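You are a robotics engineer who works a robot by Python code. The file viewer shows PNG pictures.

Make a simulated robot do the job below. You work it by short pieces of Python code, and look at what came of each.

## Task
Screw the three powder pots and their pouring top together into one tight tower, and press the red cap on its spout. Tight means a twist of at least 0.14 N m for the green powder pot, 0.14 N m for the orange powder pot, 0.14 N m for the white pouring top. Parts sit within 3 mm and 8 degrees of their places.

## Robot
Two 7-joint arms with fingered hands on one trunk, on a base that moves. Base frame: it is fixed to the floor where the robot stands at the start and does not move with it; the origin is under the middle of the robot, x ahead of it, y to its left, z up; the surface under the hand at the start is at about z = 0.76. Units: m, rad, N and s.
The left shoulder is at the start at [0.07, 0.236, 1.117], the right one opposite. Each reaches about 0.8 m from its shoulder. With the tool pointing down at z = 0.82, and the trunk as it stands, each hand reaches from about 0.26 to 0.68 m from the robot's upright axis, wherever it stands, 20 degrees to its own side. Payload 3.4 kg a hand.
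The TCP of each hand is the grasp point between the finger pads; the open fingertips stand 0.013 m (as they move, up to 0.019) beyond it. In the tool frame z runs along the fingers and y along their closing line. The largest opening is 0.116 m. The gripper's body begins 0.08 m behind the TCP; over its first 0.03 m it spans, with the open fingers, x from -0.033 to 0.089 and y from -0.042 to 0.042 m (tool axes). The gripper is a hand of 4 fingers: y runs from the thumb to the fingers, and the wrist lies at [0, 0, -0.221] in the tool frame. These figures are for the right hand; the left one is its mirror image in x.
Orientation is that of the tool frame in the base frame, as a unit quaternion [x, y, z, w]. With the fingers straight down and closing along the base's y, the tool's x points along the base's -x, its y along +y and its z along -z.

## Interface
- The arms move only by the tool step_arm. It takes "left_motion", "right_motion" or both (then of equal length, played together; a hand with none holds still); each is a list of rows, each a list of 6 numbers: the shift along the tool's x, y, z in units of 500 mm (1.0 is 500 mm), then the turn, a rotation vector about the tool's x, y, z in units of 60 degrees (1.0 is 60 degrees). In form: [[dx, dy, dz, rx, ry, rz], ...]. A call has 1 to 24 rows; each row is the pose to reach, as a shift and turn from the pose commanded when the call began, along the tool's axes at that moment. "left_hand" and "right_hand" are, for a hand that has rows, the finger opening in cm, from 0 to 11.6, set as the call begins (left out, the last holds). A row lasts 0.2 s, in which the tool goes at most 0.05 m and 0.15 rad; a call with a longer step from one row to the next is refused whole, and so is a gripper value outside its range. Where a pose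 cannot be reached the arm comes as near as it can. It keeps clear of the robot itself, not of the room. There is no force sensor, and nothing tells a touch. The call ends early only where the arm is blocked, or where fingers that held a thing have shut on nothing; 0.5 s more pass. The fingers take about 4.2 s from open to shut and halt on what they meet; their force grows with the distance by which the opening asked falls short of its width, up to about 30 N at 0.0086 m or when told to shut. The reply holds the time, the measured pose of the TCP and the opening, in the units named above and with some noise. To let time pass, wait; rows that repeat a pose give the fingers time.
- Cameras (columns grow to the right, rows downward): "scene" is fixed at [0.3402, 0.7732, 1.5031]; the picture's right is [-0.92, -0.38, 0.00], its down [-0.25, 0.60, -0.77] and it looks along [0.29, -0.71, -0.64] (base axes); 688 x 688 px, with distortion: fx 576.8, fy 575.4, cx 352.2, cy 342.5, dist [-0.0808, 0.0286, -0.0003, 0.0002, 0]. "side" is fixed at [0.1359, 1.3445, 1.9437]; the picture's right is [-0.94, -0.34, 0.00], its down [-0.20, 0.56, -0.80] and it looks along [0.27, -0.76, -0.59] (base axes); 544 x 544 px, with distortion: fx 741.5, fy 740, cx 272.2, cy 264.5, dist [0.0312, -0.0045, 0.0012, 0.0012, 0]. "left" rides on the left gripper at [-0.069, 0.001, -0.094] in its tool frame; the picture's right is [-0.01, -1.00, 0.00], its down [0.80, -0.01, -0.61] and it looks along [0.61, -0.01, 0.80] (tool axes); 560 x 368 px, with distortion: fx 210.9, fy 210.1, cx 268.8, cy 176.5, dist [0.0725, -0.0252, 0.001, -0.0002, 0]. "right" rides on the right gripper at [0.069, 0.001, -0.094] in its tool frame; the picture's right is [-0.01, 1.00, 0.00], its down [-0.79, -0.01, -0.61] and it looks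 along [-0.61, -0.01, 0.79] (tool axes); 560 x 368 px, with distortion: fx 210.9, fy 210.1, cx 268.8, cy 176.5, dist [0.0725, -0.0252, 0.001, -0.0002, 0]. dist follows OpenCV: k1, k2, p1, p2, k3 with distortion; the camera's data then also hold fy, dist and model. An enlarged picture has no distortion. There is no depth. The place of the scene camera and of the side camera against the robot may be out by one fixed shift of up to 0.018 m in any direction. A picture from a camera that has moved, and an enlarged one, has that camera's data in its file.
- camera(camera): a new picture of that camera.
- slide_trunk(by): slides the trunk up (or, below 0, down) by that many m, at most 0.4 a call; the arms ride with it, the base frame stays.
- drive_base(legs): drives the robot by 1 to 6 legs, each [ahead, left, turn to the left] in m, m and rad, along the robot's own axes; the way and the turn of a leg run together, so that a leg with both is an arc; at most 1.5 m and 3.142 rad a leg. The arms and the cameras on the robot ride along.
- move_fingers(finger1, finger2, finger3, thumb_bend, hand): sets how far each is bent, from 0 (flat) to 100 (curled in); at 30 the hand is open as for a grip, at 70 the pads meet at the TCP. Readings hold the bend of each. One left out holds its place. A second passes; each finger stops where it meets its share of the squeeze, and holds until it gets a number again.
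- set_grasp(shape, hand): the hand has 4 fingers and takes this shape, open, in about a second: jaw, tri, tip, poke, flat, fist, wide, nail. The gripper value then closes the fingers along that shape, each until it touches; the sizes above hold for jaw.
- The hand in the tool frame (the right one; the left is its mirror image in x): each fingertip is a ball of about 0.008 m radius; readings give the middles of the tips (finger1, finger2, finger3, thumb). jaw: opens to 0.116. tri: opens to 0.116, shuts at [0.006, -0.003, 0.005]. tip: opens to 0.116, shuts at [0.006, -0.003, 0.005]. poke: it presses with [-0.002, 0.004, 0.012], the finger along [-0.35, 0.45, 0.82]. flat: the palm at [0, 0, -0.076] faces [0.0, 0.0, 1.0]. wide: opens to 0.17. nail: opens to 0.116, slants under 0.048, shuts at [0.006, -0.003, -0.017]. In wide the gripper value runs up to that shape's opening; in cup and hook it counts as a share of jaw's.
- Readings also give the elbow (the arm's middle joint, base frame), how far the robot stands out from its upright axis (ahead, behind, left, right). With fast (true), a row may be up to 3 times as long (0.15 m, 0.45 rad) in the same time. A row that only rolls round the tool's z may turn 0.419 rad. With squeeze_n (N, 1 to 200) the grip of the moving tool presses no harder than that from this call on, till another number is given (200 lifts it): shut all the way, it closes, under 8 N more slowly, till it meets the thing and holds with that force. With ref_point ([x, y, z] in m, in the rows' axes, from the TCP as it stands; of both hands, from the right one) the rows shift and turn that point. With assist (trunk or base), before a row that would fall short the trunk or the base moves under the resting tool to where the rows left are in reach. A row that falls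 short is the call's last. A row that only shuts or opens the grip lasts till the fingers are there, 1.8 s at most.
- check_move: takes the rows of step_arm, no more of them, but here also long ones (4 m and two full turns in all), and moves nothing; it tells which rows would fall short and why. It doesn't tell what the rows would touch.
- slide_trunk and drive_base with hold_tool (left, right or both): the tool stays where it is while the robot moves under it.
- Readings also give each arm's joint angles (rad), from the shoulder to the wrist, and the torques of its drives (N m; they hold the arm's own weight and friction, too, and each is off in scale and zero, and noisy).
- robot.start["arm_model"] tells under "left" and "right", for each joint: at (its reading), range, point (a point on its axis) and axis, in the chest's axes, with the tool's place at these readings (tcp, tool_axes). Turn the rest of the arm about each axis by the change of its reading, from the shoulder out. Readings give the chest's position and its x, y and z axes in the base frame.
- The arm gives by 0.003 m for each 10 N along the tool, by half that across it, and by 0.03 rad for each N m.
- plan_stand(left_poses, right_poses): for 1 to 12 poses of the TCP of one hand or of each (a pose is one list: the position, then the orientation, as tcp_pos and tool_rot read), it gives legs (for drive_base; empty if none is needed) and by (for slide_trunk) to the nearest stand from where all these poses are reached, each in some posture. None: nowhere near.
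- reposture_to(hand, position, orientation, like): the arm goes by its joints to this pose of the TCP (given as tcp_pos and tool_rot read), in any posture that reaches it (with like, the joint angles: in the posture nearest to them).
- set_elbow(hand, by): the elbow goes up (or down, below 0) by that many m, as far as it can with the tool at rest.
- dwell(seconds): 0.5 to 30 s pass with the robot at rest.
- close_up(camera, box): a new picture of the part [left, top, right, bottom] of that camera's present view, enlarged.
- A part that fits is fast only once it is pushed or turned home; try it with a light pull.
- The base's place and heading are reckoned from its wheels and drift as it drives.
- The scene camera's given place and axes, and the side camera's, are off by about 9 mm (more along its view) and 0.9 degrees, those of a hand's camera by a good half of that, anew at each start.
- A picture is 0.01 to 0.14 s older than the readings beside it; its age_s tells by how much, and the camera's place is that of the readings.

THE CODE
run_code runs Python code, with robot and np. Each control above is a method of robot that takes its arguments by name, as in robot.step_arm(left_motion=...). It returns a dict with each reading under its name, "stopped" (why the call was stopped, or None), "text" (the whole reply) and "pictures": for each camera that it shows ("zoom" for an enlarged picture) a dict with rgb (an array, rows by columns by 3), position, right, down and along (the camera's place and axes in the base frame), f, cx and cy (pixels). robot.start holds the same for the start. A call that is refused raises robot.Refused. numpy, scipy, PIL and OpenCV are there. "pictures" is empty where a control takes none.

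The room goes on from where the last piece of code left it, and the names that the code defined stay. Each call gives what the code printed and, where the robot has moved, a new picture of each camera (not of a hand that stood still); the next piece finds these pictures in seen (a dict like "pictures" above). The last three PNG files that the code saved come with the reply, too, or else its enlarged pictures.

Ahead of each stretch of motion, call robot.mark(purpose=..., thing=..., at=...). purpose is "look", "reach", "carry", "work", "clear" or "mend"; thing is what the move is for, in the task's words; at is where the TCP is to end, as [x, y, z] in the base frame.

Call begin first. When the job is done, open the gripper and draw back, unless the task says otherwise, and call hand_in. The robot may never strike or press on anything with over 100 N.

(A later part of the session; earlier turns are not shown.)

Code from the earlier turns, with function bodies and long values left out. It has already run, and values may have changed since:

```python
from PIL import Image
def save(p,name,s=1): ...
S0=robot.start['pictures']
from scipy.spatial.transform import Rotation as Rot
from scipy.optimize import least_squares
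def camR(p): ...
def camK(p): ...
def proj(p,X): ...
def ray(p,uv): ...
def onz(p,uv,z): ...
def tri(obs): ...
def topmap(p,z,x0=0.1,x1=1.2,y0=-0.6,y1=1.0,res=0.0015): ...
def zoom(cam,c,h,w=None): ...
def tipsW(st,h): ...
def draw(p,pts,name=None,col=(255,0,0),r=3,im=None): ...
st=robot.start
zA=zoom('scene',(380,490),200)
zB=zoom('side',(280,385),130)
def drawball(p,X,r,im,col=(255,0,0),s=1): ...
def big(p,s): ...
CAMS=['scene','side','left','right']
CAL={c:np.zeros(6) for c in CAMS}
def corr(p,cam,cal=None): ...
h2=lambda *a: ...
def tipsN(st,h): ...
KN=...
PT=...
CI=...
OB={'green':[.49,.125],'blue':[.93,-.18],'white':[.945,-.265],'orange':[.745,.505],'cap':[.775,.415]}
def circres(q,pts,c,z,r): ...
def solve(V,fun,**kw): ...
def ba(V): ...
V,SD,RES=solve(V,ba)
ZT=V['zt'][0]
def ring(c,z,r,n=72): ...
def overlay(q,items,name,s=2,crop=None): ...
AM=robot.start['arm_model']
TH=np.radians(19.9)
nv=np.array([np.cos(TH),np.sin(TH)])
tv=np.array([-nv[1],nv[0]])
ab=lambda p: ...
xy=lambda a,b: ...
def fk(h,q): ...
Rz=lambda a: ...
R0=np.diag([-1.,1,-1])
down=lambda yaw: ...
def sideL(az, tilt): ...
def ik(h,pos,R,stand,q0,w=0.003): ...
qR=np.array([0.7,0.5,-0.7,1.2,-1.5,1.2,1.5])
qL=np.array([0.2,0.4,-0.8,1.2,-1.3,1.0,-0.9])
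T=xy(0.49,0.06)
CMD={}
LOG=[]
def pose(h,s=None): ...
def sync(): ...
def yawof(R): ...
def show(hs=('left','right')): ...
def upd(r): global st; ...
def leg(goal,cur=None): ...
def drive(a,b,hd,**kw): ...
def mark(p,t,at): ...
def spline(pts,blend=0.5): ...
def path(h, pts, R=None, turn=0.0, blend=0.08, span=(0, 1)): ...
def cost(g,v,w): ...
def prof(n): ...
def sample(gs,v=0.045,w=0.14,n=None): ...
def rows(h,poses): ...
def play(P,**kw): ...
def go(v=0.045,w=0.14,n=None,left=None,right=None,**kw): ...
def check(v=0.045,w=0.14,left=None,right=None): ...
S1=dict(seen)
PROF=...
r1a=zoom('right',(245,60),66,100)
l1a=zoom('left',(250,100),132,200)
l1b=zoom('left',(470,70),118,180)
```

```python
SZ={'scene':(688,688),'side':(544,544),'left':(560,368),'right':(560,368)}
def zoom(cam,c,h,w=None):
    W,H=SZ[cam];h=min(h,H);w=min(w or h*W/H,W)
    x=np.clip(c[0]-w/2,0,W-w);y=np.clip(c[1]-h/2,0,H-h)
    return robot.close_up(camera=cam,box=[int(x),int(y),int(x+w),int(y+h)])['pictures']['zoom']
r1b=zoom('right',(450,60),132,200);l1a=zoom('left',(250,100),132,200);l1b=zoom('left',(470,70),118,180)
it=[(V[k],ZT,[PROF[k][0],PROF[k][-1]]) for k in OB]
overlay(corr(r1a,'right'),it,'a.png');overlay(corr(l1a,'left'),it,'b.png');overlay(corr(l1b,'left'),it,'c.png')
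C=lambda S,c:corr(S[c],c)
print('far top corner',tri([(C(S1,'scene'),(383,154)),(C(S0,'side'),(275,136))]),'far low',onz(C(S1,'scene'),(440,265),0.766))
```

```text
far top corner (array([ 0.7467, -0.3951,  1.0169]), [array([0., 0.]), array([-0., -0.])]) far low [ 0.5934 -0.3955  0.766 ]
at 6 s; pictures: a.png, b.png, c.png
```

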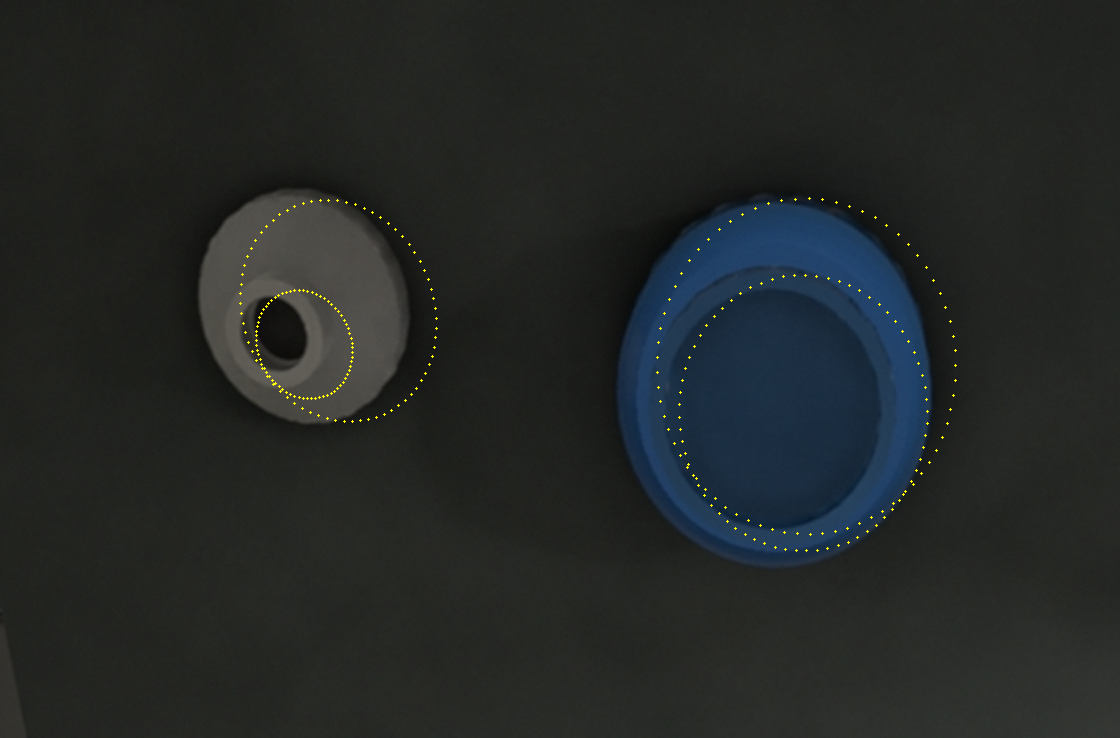

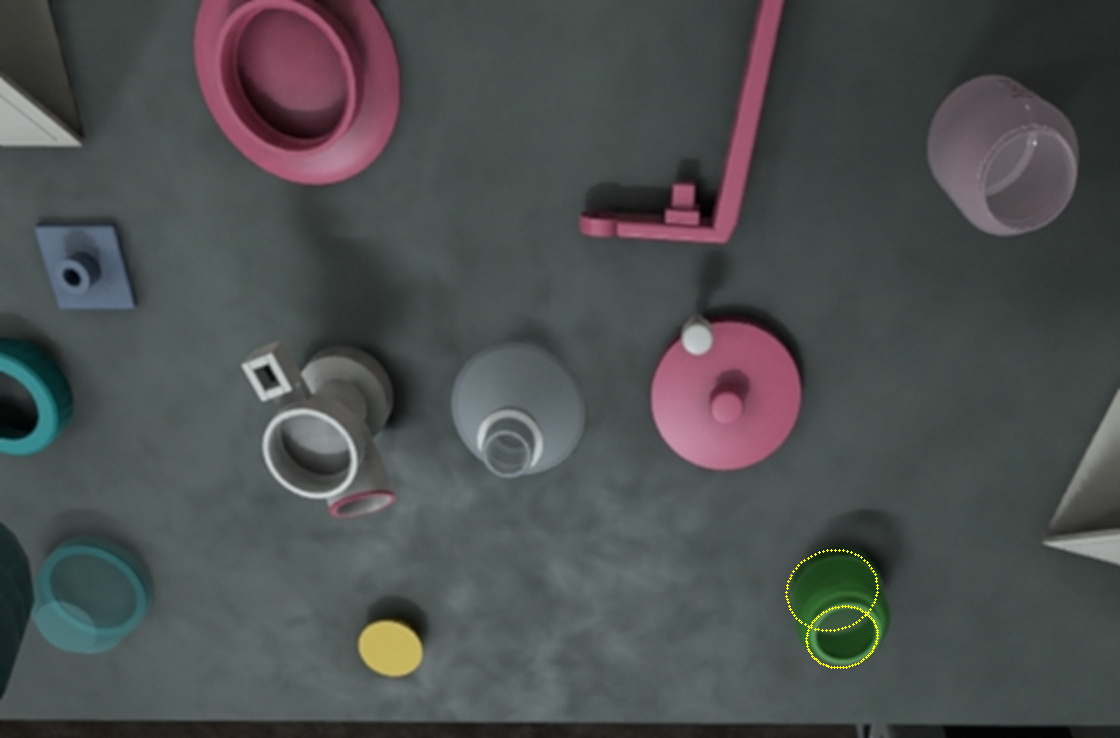

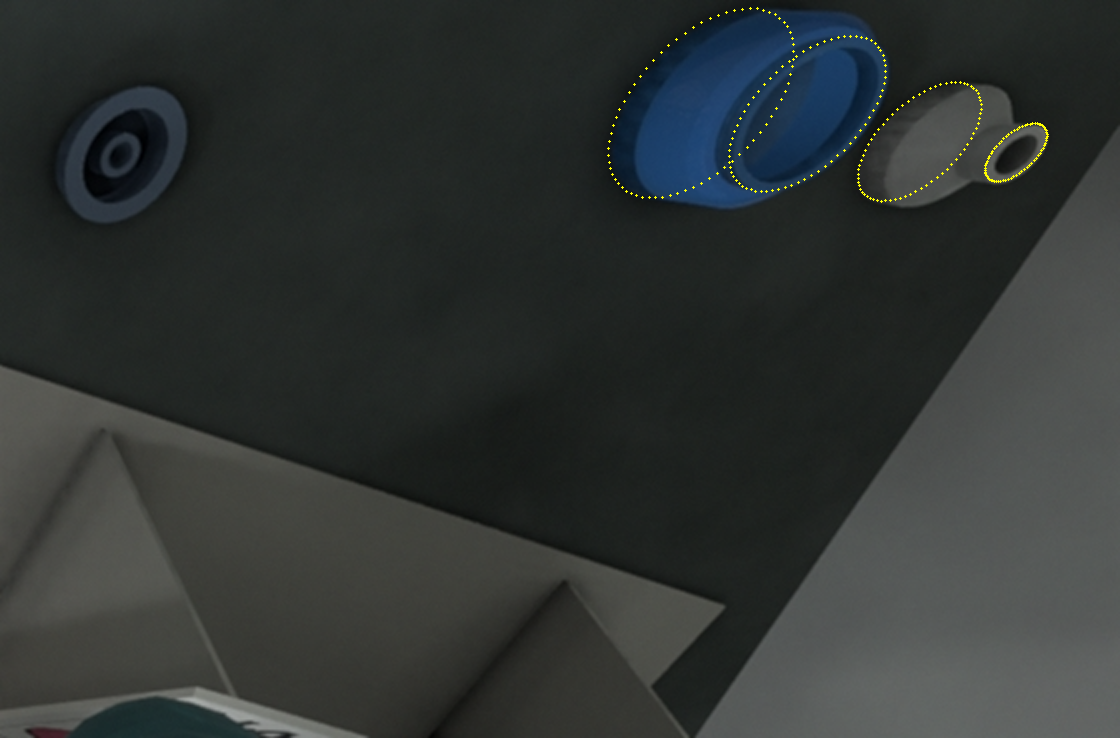

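```python
def armpts(h,s=None):
    s=s or st;x,R,P,A=fk(h,s[h+'_joint angles']);Rc=np.array(s['chest axes']).T
    return np.array(s['chest position'])+np.r_[P,[x]]@Rc.T
def segd(a,b,c,d):
    u=np.linspace(0,1,60)[:,None];return np.linalg.norm((a+(b-a)*u)[:,None]-(c+(d-c)*u)[None],axis=2).min()
E1=np.array([[0.713,0.037,1.021],[0.747,-0.395,1.021]])
def clear1():
    P=armpts('right');print('to sheet edge: upper',segd(P[1],P[3],*E1),'elbow',segd(P[3],P[3],*E1),'fore',segd(P[3],P[5],*E1))
g=path('right',[[0.9225,-0.183,0.90]],R=down(TH+np.pi/2),turn=np.pi/2)
check(right=path('right',[[0.9225,-0.183,0.79]],R=down(TH+np.pi/2),turn=np.pi/2))
go(right=g,right_hand=8.5);show(['right']);clear1()
```

```text
13 rows: every row is in reach
right fingertips at the last pose, as now bent (base frame): [[0.866, -0.223, 0.786], [0.853, -0.187, 0.786], [0.977, -0.142, 0.786], [0.99, -0.178, 0.786]]
t 10.2 stopped None base [0.3521, -0.1441, 0.344] chest [0.3566, -0.1424, 1.3288]
right [ 0.921  -0.1801  0.9007] err [-1.5  2.9  0.7] roterr [-0.0018 -0.0061 -0.0019] w 0.0841 [41.0, 41.0, 41.0, 41.0] 
   q [1.079, 0.667, -1.468, 1.304, -1.902, 1.272, 0.665] tq [11.18, 1.05, 5.39, 1.62, 0.03, -0.02, 0.07] elbow [0.7412, -0.4148, 1.2226]
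to sheet edge: upper 0.2013808090663251 elbow 0.2013808090663251 fore 0.176935169851941
at 10 s; pictures: scene, right, side
```

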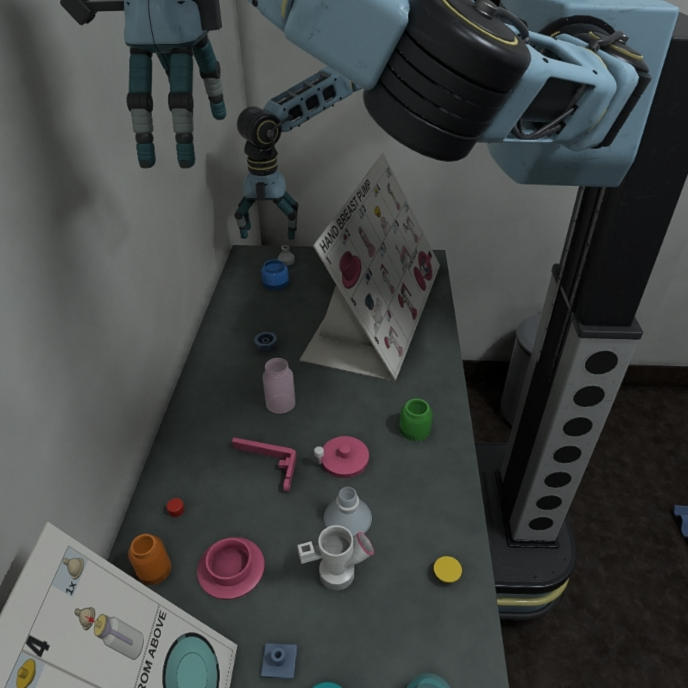

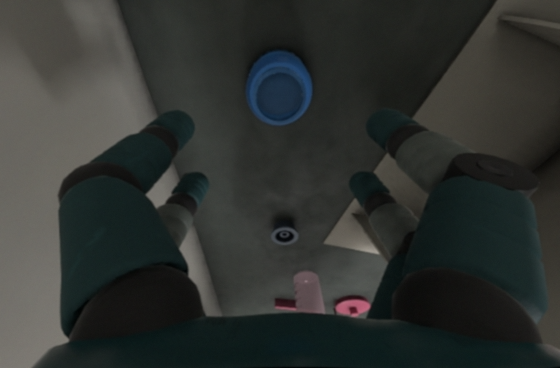

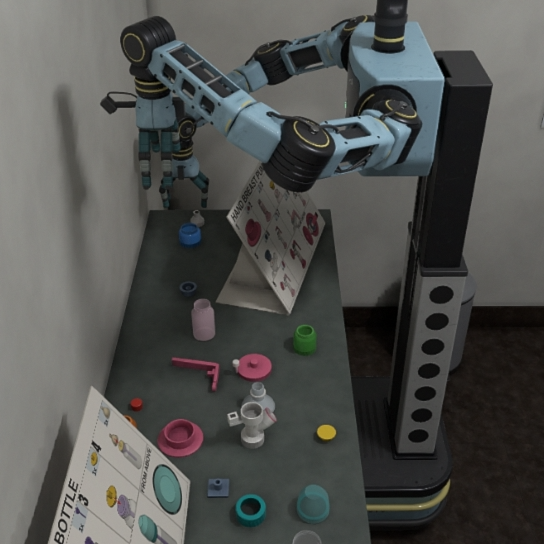

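```python
S2=dict(seen);st2=st
r2a=zoom('right',(280,88),100);r2b=zoom('right',(310,265),110);s2a=zoom('scene',(270,235),115)
overlay(corr(r2a,'right'),it,'a.png');save(r2b,'b.png',2);save(r1b,'c.png',2)
print(st['right_fingertips'])
```

```text
[[0.0193, 0.0492, 0.0046], [-0.02, 0.0497, 0.0039], [-0.0191, -0.0507, 0.0037], [0.0189, -0.0516, 0.005]]
at 10 s; pictures: a.png, b.png, c.png
```

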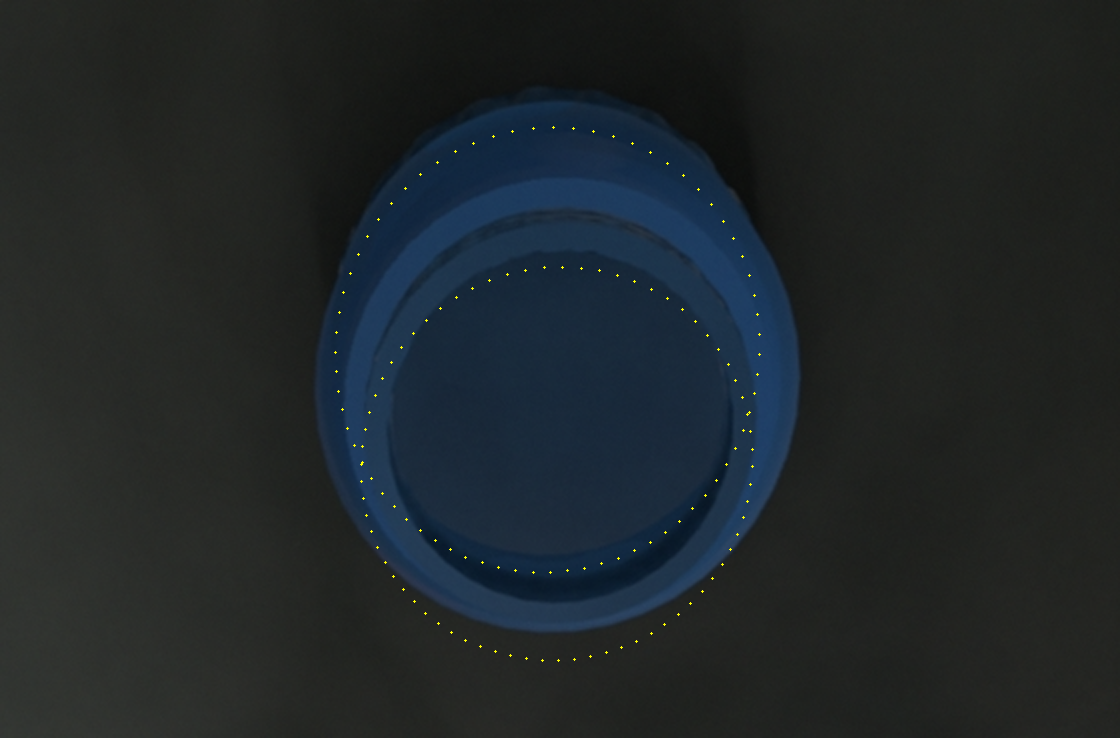

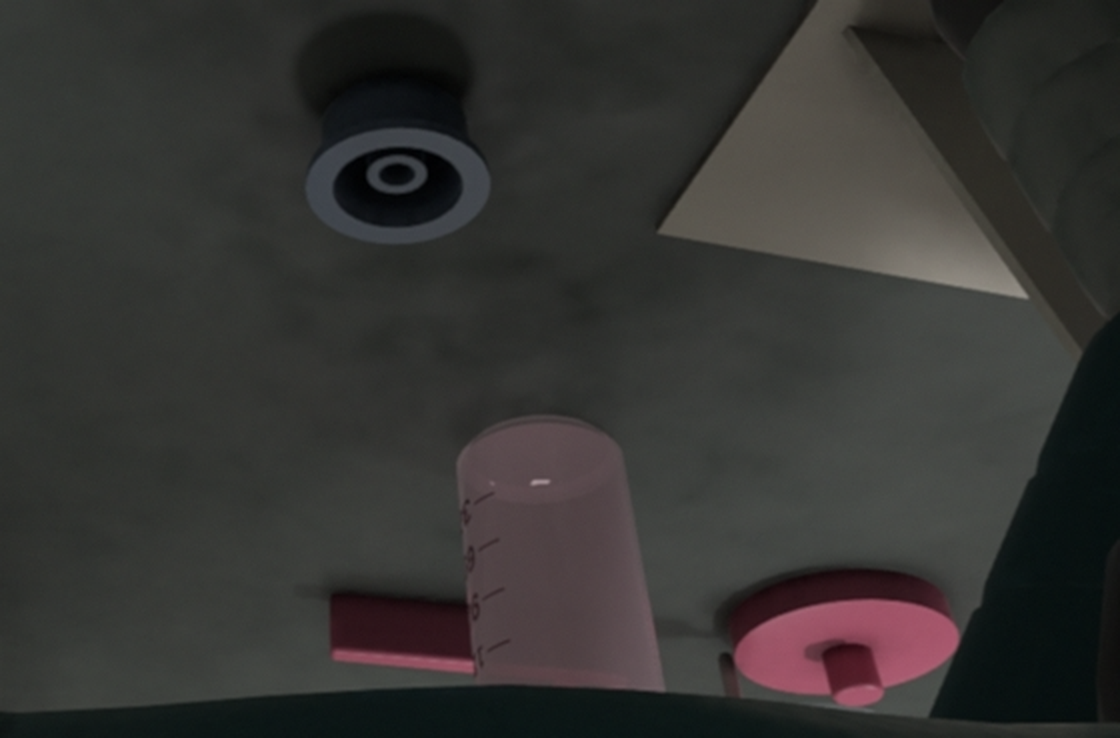

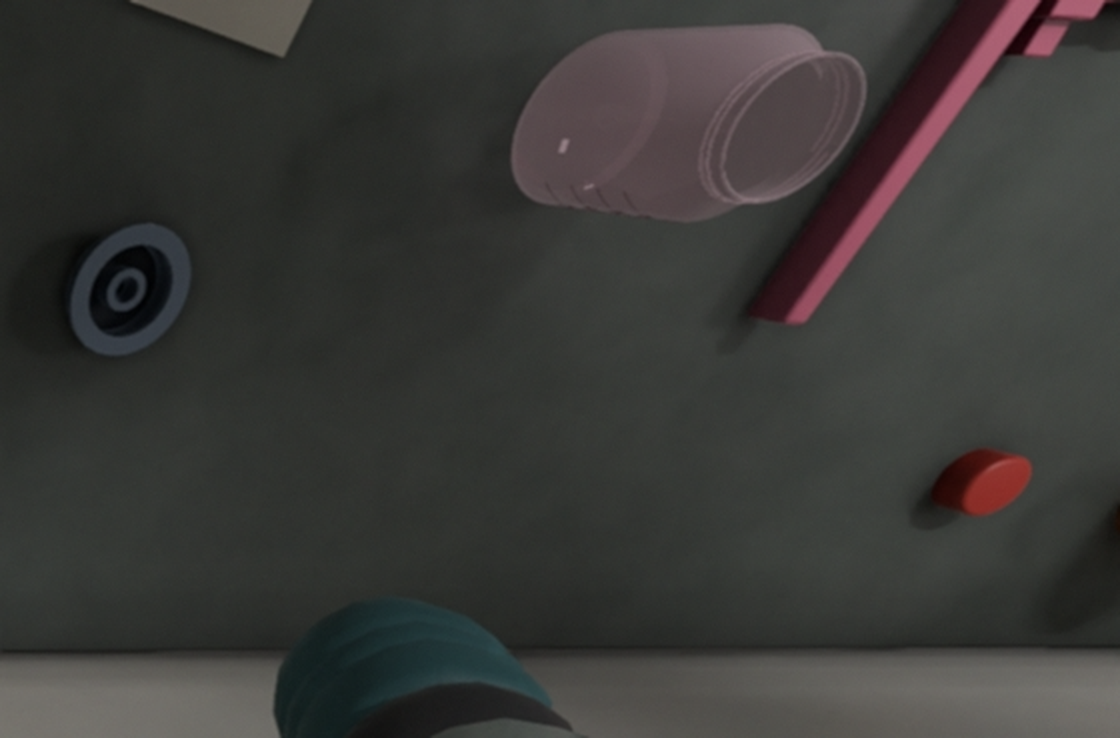

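```python
def tag(ps,stand,pid):
    for p in ps: p['stand']=stand;p['pid']=pid
tag([r1a,r1b],'st1','pr1');tag([l1a,l1b],'st1','pl1');tag([r2a,r2b],'st1','pr2')
STC={'st1':np.r_[st['robot x, y, heading'][:2],0]}
def o2w(X,s,V_): return (np.array(X)-STC[s])@Rz(V_[s][2]).T+STC[s]+np.r_[V_[s][:2],0]
def w2o(X,s,V_): return (np.array(X)-STC[s]-np.r_[V_[s][:2],0])@Rz(V_[s][2])+STC[s]
def corw(p,c,V_):
    q=corr(p,c,V_)
    if 'pid' in p:
        d=V_[p['pid']];R=camR(q)@Rot.from_rotvec(d[3:]).as_matrix().T@Rz(V_[p['stand']][2]).T
        q['position']=o2w(q['position']+d[:3],p['stand'],V_);q['right'],q['down'],q['along']=R
    return q
PT['yellow'].append(('left',l1a,h2(390.5,648),1));PT['pump'].append(('left',l1a,h2(310.5,452),1));PT['pumppink'].append(('left',l1a,h2(363,503.5),1));PT['funnel'].append(('left',l1a,h2(507.5,453),1));PT['sq'].append(('left',l1a,h2(73,277),1))
PT['ring']+=[('left',l1b,h2(126,155),1),('right',r1b,h2(130,289.5),1),('right',r2b,h2(398,187),1)]
PT['T_s1back']+=[('right',r1b,h2(284,57),1.5),('right',r2b,h2(657,232),1.5)]
PT['s1top'].append(('left',l1a,h2(1043,543),1.5))
PT['knob']=[('scene',zA,(223.5,200),1.5),('side',zB,(163,173.5),1.5),('left',l1a,h2(727,406),1),('right',r2b,h2(858,694),1)]
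CI['g_rim'][1].append(('left',l1a,[h2(808,636),h2(844,604),h2(880,636),h2(843,667)]))
CI['b_rim'][1].extend([('left',l1b,[h2(887,70),h2(765,191),h2(850,36)]),('right',r2a,[h2(364,430),h2(560,221),h2(758,420),h2(555,627)]),('right',r1a,[h2(650,405),h2(772,269),h2(897,405),h2(775,546)])])
CI['w_rim'][1].extend([('left',l1b,[h2(986,168),h2(1047,136),h2(1032,124),h2(1000,182)]),('right',r1a,[h2(226,328),h2(270,279),h2(322,338),h2(278,388)])])
CI['T_b'][1].extend([('right',r2a,[h2(560,87),h2(420,138),h2(695,140)])])
CI['c_top'][1].append(('right',r1b,[h2(1032,470),h2(978,516),h2(1015,455)]))
def ba(V):
    R={}
    for c in CAMS: R['pr'+c]=V[c]/(np.array([.012,.012,.015,.011,.011,.011]) if c in('scene','side') else np.array([.005,.005,.006,.006,.006,.006]))
    for k in V:
        if k in STC: R[k]=V[k]/[.006,.006,.012]
        elif k[:2] in('pr','pl'): R[k]=V[k]/[.001,.001,.001,.002,.002,.002]
    for i,(c,p,uv,X,s,*sd) in enumerate(KN): R['kn%d'%i]=(proj(corr(p,c,V),o2w(X,sd[0],V) if sd else X)[0]-uv)/s
    for k,ob in PT.items():
        R[k]=np.concatenate([(proj(corw(p,c,V),V[k])[0]-uv)/s for c,p,uv,s in ob])
        if k[:2]=='T_': R[k+'z']=(V[k][2]-V['zt']-(0.002 if k=='T_s1back' else 0))/0.002
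    for k,(o,ob) in CI.items():
        z=V['zt'][0] if k[:2]=='T_' else V[k][1]
        R[k]=np.concatenate([circres(corw(p,c,V),pts,V[o],z,V[k][0])/1.5 for c,p,pts in ob])
    R['zt']=(V['zt']-0.76)/0.005
    return R
V['st1']=np.zeros(3)
for k in('pr1','pl1','pr2'):V[k]=np.zeros(6)
V['knob']=np.array([0.577,0.23,0.785])
V,SD,RES=solve(V,ba)
for k in V: print(k,V[k],SD[k])
print({k:np.round(r,1) for k,r in RES.items() if abs(r).max()>1.8})
print('blue odom',w2o(np.r_[V['blue'],0],'st1',V))
im=big(s2a,2)
for X in o2w(tipsW(st,'right'),'st1',V): drawball(corr(s2a,'scene',V),X,0.008,im,s=2)
Image.fromarray(im[200:1000,100:1200]).save('a.png')
```

```text
scene [ 0.0013  0.0119  0.0147 -0.0185 -0.0054 -0.0023] [0.0013 0.0012 0.0023 0.0016 0.0017 0.0021]
side [-0.0021  0.023   0.0297 -0.0127 -0.008  -0.0042] [0.0025 0.0025 0.0045 0.0016 0.0016 0.002 ]
left [ 0.0007  0.0012  0.0007 -0.0014  0.0056 -0.0106] [0.0005 0.0005 0.0006 0.0025 0.0021 0.002 ]
right [-0.0054  0.0048  0.0039  0.0024  0.0059  0.0018] [0.0005 0.0005 0.0006 0.0024 0.0024 0.002 ]
zt [0.7646] [0.001]
yellow [0.3707 0.3575 0.7813] [0.0009 0.0009 0.0013]
pump [0.5067 0.412  0.849 ] [0.0008 0.0009 0.0012]
pumppink [0.4765 0.3865 0.8226] [0.0008 0.0009 0.0013]
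funnel [0.5273 0.324  0.8237] [0.0007 0.0009 0.0013]
led [ 0.1471 -0.1247  0.2623] [0.0022 0.004  0.006 ]
sq [0.5256 0.5424 0.7856] [0.001  0.0013 0.0013]
ring [0.8262 0.0198 0.7817] [0.0011 0.0012 0.001 ]
T_corner [ 1.0997 -0.3025  0.7647] [0.0028 0.0037 0.0022]
s1top [0.6573 0.1726 1.1047] [0.0009 0.0015 0.0014]
T_s1back [0.7459 0.0352 0.765 ] [0.0011 0.0013 0.0011]
s1low [0.557  0.0242 0.7705] [0.0011 0.0013 0.0016]
s2top [0.7244 0.5927 1.0117] [0.0035 0.0026 0.0043]
s2low [0.582  0.5428 0.7637] [0.002  0.0027 0.0044]
green [0.4892 0.121 ] [0.0006 0.0007]
blue [ 0.9169 -0.1899] [0.0013 0.0013]
white [ 0.9369 -0.2818] [0.0014 0.0015]
orange [0.737  0.5001] [0.0013 0.0015]
cap [0.7651 0.4083] [0.0012 0.0014]
g_rim [0.0193 0.818 ] [0.0002 0.0009]
T_g [0.026] [0.0003]
b_rim [0.023  0.8115] [0.0001 0.001 ]
T_b [0.0302] [0.0003]
w_rim [0.009  0.8031] [0.0002 0.0012]
T_w [0.0193] [0.0006]
o_rim [0.0157 0.8273] [0.0002 0.0013]
T_o [0.0222] [0.0004]
c_top [0.012  0.7777] [0.0002 0.0012]
T_c [0.0119] [0.0003]
st1 [-0.0084 -0.0059  0.0042] [0.0014 0.0015 0.0023]
pr1 [ 0.0007  0.0008  0.      0.0016 -0.0015  0.0009] [0.0009 0.0009 0.0009 0.0017 0.0017 0.0015]
pl1 [-0.0019 -0.0017  0.0031  0.0073 -0.0054 -0.0028] [0.0009 0.0009 0.0008 0.0015 0.0016 0.0017]
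pr2 [ 0.001   0.0007 -0.0001 -0.0002 -0.0011 -0.0027] [0.0009 0.0008 0.0008 0.0018 0.0019 0.0015]
knob [0.5736 0.2227 0.7875] [0.0008 0.0011 0.0013]
{'prside': array([-0.2,  1.9,  2. , -1.2, -0.7, -0.4]), 'pl1': array([-1.9, -1.7,  3.1,  3.7, -2.7, -1.4]), 'kn4': array([ 3.1, -1.5]), 'kn5': array([ 3.1, -1.2]), 'kn12': array([-1., -3.]), 'led': array([-1. , -0.5, -0.8,  1.7,  1.1,  2.1]), 'ring': array([ 0.1,  0.2, -0.1, -1.2, -1.8, -0.1, -0.1,  1.3,  0.7, -0.6]), 's1top': array([-10.2,   9.1,  -3.1,   0.7,   5.4,  12.9]), 'g_rim': array([ 0.5,  1. ,  0.3, -1.4, -0.9, -0.6,  1.1,  0.2, -0.7, -0.5,  0.4,
       -0.6,  0.7, -0.7,  0.3, -0.9,  1.6, -0.1, -2. ])}
blue odom [ 0.9251 -0.1864  0.    ]
at 10 s; pictures: a.png
```

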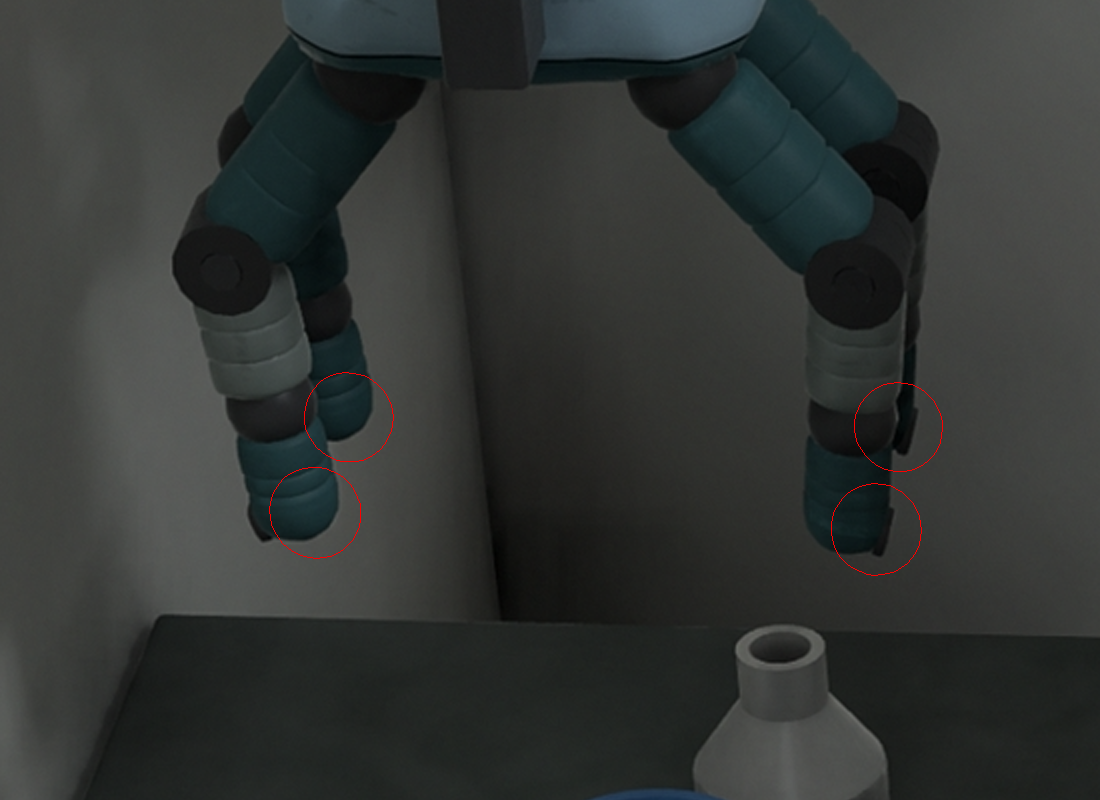

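```python
PT['s1top'].pop();PT['s1low'].append(('left',l1a,h2(1043,543),2))
tw=tipsW(st,'right')
KN+=[('scene',s2a,h2(396,697),tw[2],3,'st1'),('scene',s2a,h2(947,712),tw[1],3,'st1'),('scene',s2a,h2(431,599),tw[3],3,'st1')]
V,SD,RES=solve(V,ba)
for k in V: print(k,V[k],SD[k])
print({k:np.round(r,1) for k,r in RES.items() if abs(r).max()>1.5})
print('blue odom',w2o(np.r_[V['blue'],0],'st1',V))
for c in CAMS: CAL[c]=V[c].copy()
ZT=V['zt'][0]
```

```text
scene [ 0.0063  0.0045  0.0004 -0.0076  0.0027  0.0014] [0.0014 0.0013 0.0024 0.0015 0.0017 0.0021]
side [ 0.0137  0.0014 -0.0013  0.0013  0.0019 -0.0046] [0.0027 0.0026 0.0044 0.0016 0.0017 0.0019]
left [ 0.0003 -0.001   0.0005  0.007   0.0086 -0.0032] [0.0005 0.0005 0.0006 0.0025 0.0021 0.002 ]
right [-0.0052  0.0051  0.0044 -0.0007  0.0058  0.0046] [0.0005 0.0005 0.0005 0.0023 0.0024 0.0019]
zt [0.7608] [0.0008]
yellow [0.3664 0.3606 0.7763] [0.0009 0.0009 0.0013]
pump [0.5053 0.4163 0.8454] [0.0008 0.0009 0.0012]
pumppink [0.4744 0.3906 0.8186] [0.0008 0.0009 0.0013]
funnel [0.5264 0.3278 0.8197] [0.0007 0.0009 0.0013]
led [ 0.1407 -0.123   0.2476] [0.0021 0.004  0.006 ]
sq [0.5237 0.549  0.7808] [0.001  0.0012 0.0013]
ring [0.8301 0.0272 0.7792] [0.0011 0.0013 0.0008]
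T_corner [ 1.1071 -0.2931  0.7606] [0.0028 0.0036 0.0021]
s1top [0.6917 0.0772 1.0512] [0.0314 0.0694 0.0489]
T_s1back [0.749  0.042  0.7621] [0.0011 0.0013 0.001 ]
s1low [0.5576 0.0268 0.7659] [0.001  0.0012 0.0015]
s2top [0.7232 0.6027 1.0179] [0.0036 0.0026 0.0044]
s2low [0.5802 0.5526 0.7624] [0.002  0.0027 0.0045]
green [0.4886 0.1237] [0.0006 0.0007]
blue [ 0.9225 -0.1826] [0.0013 0.0014]
white [ 0.9433 -0.2748] [0.0014 0.0015]
orange [0.739  0.5095] [0.0013 0.0016]
cap [0.7679 0.4168] [0.0012 0.0014]
g_rim [0.0195 0.815 ] [0.0002 0.0008]
T_g [0.0264] [0.0003]
b_rim [0.0232 0.8083] [0.0001 0.0008]
T_b [0.0307] [0.0003]
w_rim [0.009  0.7989] [0.0002 0.001 ]
T_w [0.0201] [0.0006]
o_rim [0.016  0.8252] [0.0002 0.0013]
T_o [0.0228] [0.0005]
c_top [0.0122 0.7744] [0.0002 0.0011]
T_c [0.0121] [0.0003]
st1 [-0.      0.0005  0.0067] [0.0012 0.0015 0.0022]
pr1 [-0.0004  0.0008 -0.0002  0.0017  0.0009  0.0007] [0.0008 0.0008 0.0009 0.0016 0.0017 0.0015]
pl1 [-0.0001  0.     -0.     -0.0014 -0.0005 -0.0009] [0.0009 0.0009 0.0009 0.0015 0.0016 0.0017]
pr2 [-0.0009 -0.0001 -0.0005 -0.0007  0.0004  0.0008] [0.0007 0.0008 0.0008 0.0018 0.0018 0.0015]
knob [0.5742 0.2277 0.7842] [0.0008 0.0011 0.0012]
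{'sq': array([ 0.5, -0.6,  0.8,  0.4, -1.8, -0.4,  0.9, -0.8])}
blue odom [ 0.9223 -0.187   0.    ]
at 10 s; pictures: none, as the robot has not moved
```

```python
CMD['right']=pose('right')
go(right=path('right',[[0.9226,-0.187,0.85],[0.9226,-0.187,0.791]],R=down(TH+np.pi/2)),v=0.03,right_hand=7.0);show(['right']);clear1()
def grip(h,cm,sq=None,n=1):
    kw={h+'_hand':cm}
    if sq: kw['squeeze_n']=sq
    return play({h:[CMD[h]]*n},**kw)
if not st['stopped'] and np.linalg.norm(pose('right')[0]-CMD['right'][0])<0.004:
    grip('right',0,12);show(['right']);print(st['right_fingertips'])
a=zoom('scene',(275,255),115)
```

```text
t 11.8 stopped None base [0.3521, -0.1441, 0.344] chest [0.3566, -0.1421, 1.3288]
right [ 0.9233 -0.1894  0.7929] err [ 0.7 -2.4  1.9] roterr [-0.0038  0.0051  0.0025] w 0.069 [46.0, 46.0, 46.0, 46.0] 
   q [0.927, 0.449, -1.492, 0.86, -1.902, 1.047, 0.475] tq [11.42, 0.83, 3.62, 1.28, 0.09, -0.13, 0.01] elbow [0.7287, -0.3606, 1.1738]
to sheet edge: upper 0.15540201814190988 elbow 0.15540201814190988 fore 0.11153732257322622
t 13.6 stopped None base [0.3521, -0.1441, 0.344] chest [0.3566, -0.1422, 1.3288]
right [ 0.9234 -0.1894  0.7929] err [ 0.8 -2.4  1.9] roterr [-0.0021  0.0039  0.0025] w 0.0417 [56.0, 55.0, 55.0, 56.0] 
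   q [0.927, 0.45, -1.492, 0.864, -1.906, 1.045, 0.478] tq [12.32, 0.61, 4.02, 0.95, 0.1, -0.02, -0.04] elbow [0.726, -0.3597, 1.1751]
[[0.0186, 0.0287, 0.0042], [-0.0191, 0.0306, 0.0039], [-0.0185, -0.0297, 0.0047], [0.0182, -0.0265, 0.0039]]
at 14 s; pictures: scene, right, side, 040_zoom.png
```

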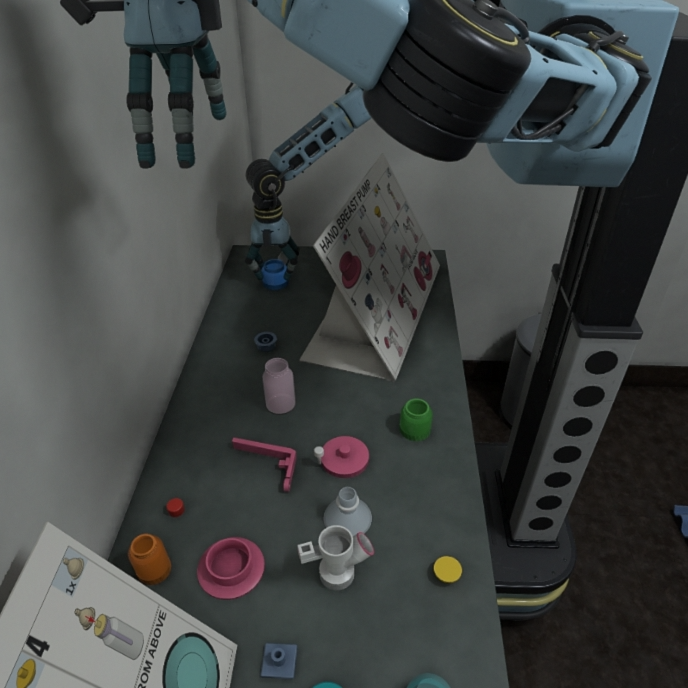

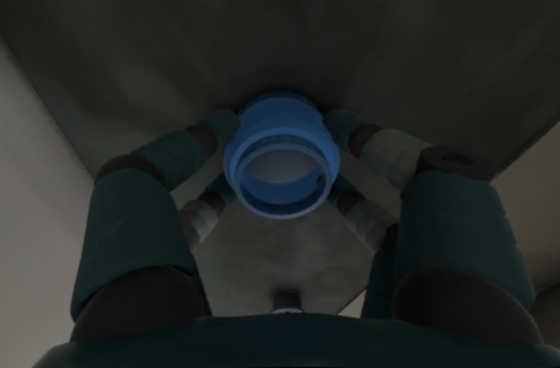

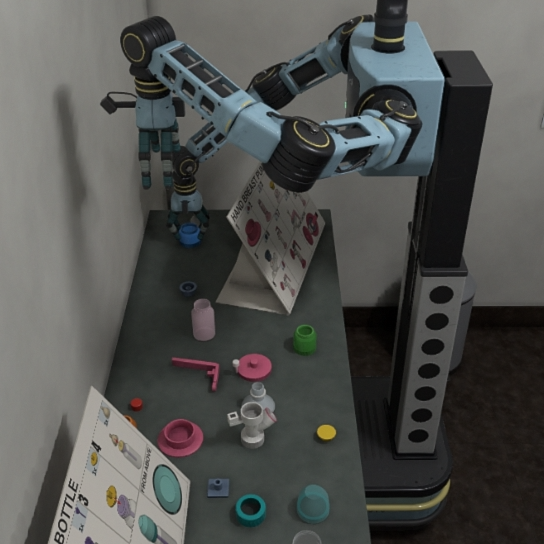

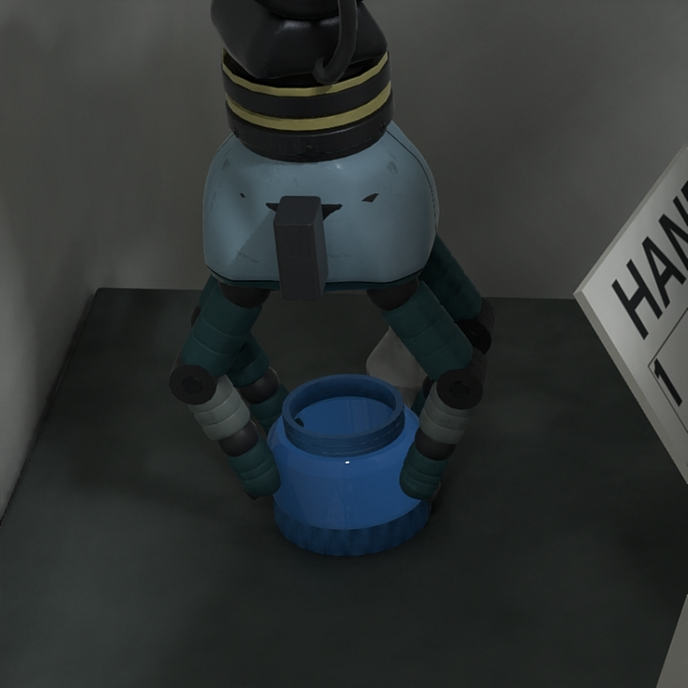

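```python
CMD['right']=(np.array([0.9237,-0.1896,0.792]),Rot.from_rotvec([-0.001,0.005,0.002]).as_matrix()@CMD['right'][1])
T=xy(0.49,0.06);W=(0.12,0.08,TH)
mark('carry','blue powder pot',np.r_[T,0.793])
g=path('right',[[0.9237,-0.1896,1.04],np.r_[xy(0.755,-0.40),1.11]],R=down(TH+np.pi),turn=np.pi/2,span=(0.05,1))
check(right=g)
go(right=g);show(['right']);clear1()
if not st['stopped'] and st['right_tcp_pos'][2]>1.1 and st['right_gripper_width']>0.035:
    drive(*W);show();print(ab(st['robot x, y, heading']),st['right_fingertips'])
```

```text
14 rows: every row is in reach
right fingertips at the last pose, as now bent (base frame): [[0.872, -0.14, 1.105], [0.837, -0.155, 1.105], [0.816, -0.098, 1.105], [0.853, -0.088, 1.105]]
t 17.0 stopped None base [0.3521, -0.1441, 0.344] chest [0.3565, -0.1423, 1.3288]
right [ 0.8455 -0.1191  1.1093] err [-0.6  0.  -0.7] roterr [ 0.0027 -0.0036  0.0004] w 0.0417 [56.0, 55.0, 55.0, 56.0] 
   q [1.422, 0.709, -1.384, 1.784, -1.667, 1.677, -0.517] tq [11.89, -0.98, 6.37, 0.3, 0.13, -0.03, 0.0] elbow [0.7611, -0.4135, 1.3022]
to sheet edge: upper 0.28081393850197645 elbow 0.28081393850197645 fore 0.28081393850197645
leg [-0.16258336448594662, 0.3350738439761987, 0.003320521146871591]
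t 20.2 stopped None base [0.0875, 0.1156, 0.346] chest [0.0927, 0.1194, 1.3296]
left [0.4442 0.5686 1.3051] err [0. 0. 0.] roterr [0. 0. 0.] w 0.1158 [30.0, 30.0, 30.0, 30.0] 
   q [1.899, 0.929, -1.403, 1.489, -1.395, 2.011, -0.955] tq [11.28, -1.53, 5.9, -0.05, -0.09, -0.06, 0.18] elbow [0.17, 0.611, 1.3931]
right [0.5798 0.1418 1.1089] err [0. 0. 0.] roterr [0. 0. 0.] w 0.0418 [56.0, 55.0, 55.0, 56.0] 
   q [1.424, 0.71, -1.384, 1.785, -1.665, 1.679, -0.517] tq [11.72, -0.44, 6.74, 0.78, 0.14, -0.12, 0.04] elbow [0.4963, -0.1537, 1.3009]
[0.1216 0.0789] [[0.0186, 0.0287, 0.0042], [-0.0187, 0.031, 0.0039], [-0.0185, -0.0297, 0.0047], [0.0182, -0.0265, 0.0039]]
at 20 s; pictures: scene, right, left, side
```

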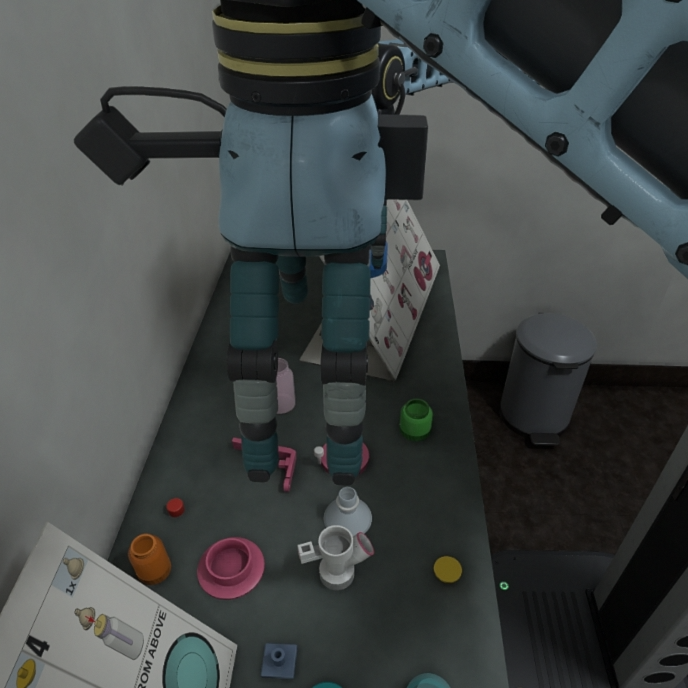

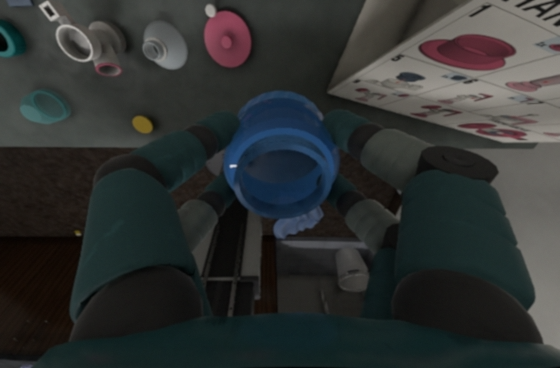

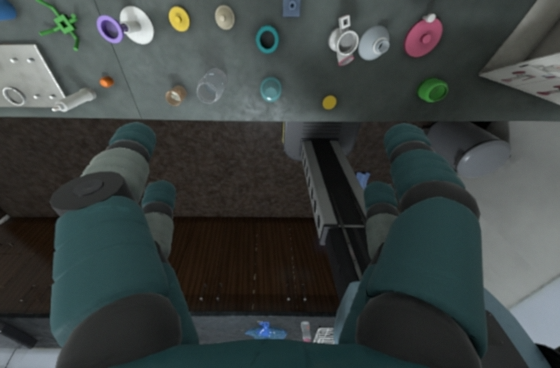

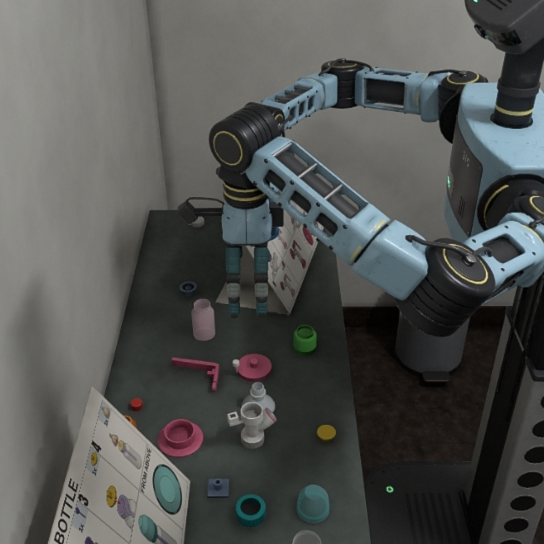

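```python
S3=dict(seen);st3=st
l3=zoom('left',(370,65),125);r3=zoom('right',(160,80),140)
save(l3,'a.png',2);save(r3,'b.png',2)
AZ=TH-np.radians(35);TILT=np.radians(10);RH=sideL(AZ,TILT)
pre=np.r_[T,0.807]-0.11*RH[:,2]+[0,0,0.01]
def stand_now():
    c=st['chest position'];return (*ab(c),st['robot x, y, heading'][2],c[2])
def fkW(h,q):
    x,R,P,A=fk(h,q);Rc=np.array(st['chest axes']).T;c=np.array(st['chest position'])
    u,_,vt=np.linalg.svd(Rc@R)
    return c+Rc@x,u@vt,c+P@Rc.T
q0=np.array(st['left_joint angles'])
for qq in ([0.1,0.6,-1.2,1.2,-2.4,-0.6,-1.9],[0.1,0.6,-1.2,1.2,0.7,0.6,1.2]):
    q1,e,el=ik('left',pre,RH,stand_now(),np.array(qq));print(q1,e,el)
    for u in np.linspace(0,1,7):
        x,R,P=fkW('left',q0+(q1-q0)*u);print('  ',ab(x),round(x[2],3),'z',ab(R[:,2]),round(R[2,2],2))
    check(left=lambda u:fkW('left',q0+(q1-q0)*u)[:2])
check(left=path('left',[np.r_[xy(0.42,0.22),0.98],pre],R=RH))
```

```text
[-0.29  0.57 -1.07  1.5  -2.25 -0.72 -2.22] 0.0001 [ 0.01   0.362 -0.237]
   [0.6087 0.3831] 1.307 z [0.0009 0.    ] -1.0
   [0.6807 0.318 ] 1.17 z [ 0.1252 -0.1784] -0.98
   [0.7021 0.2516] 1.037 z [ 0.2447 -0.3674] -0.9
   [0.6745 0.1899] 0.927 z [ 0.3643 -0.5402] -0.76
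   [0.607  0.1425] 0.855 z [ 0.4968 -0.6545] -0.57
   [0.5125 0.1186] 0.824 z [ 0.6491 -0.6695] -0.36
   [0.4025 0.1228] 0.836 z [ 0.8077 -0.5641] -0.17
19 rows: every row is in reach
left fingertips at the last pose, as now bent (base frame): [[0.361, 0.313, 0.853], [0.355, 0.315, 0.816], [0.321, 0.188, 0.816], [0.327, 0.186, 0.853]]
[-0.3   0.57 -1.06  1.5   0.88  0.71  0.92] 0.0001 [ 0.009  0.362 -0.237]
   [0.6087 0.3831] 1.307 z [0.0009 0.    ] -1.0
   [0.5716 0.2668] 1.201 z [-0.368  -0.4099] -0.83
   [0.5188 0.1713] 1.157 z [-0.583  -0.7307] -0.36
   [0.501 0.114] 1.14 z [-0.4176 -0.8849] 0.21
   [0.5149 0.097 ] 1.091 z [ 0.0844 -0.8629] 0.5
   [0.5022 0.1075] 0.976 z [ 0.6081 -0.7238] 0.33
   [0.4001 0.1236] 0.834 z [ 0.804  -0.5666] -0.18
39 rows: left hand would fall short: row 13, 14, 15, 16, 17, 18, 19, 20 (row 13: joint 3, 5 at its end (1 is at the shoulder); short by 0.007 m and 1.553 rad; another posture of the arm reaches the last pose; with assist the robot looks for a place from which the rows are in reach)
left fingertips at the last pose, as now bent (base frame): [[0.359, 0.313, 0.852], [0.353, 0.315, 0.814], [0.318, 0.188, 0.813], [0.324, 0.186, 0.851]]
15 rows: left hand would fall short: row 6, 7, 8, 9, 10, 11, 12, 13, 14, 15 (row 6: joint 4 at its end (1 is at the shoulder); short by 0.031 m and 0.087 rad; another posture of the arm reaches the last pose; with assist the robot looks for a place from which the rows are in reach)
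left fingertips at the last pose, as now bent (base frame): [[0.36, 0.312, 0.854], [0.354, 0.314, 0.816], [0.32, 0.186, 0.816], [0.326, 0.185, 0.853]]
at 20 s; pictures: scene, side, a.png, b.png
```

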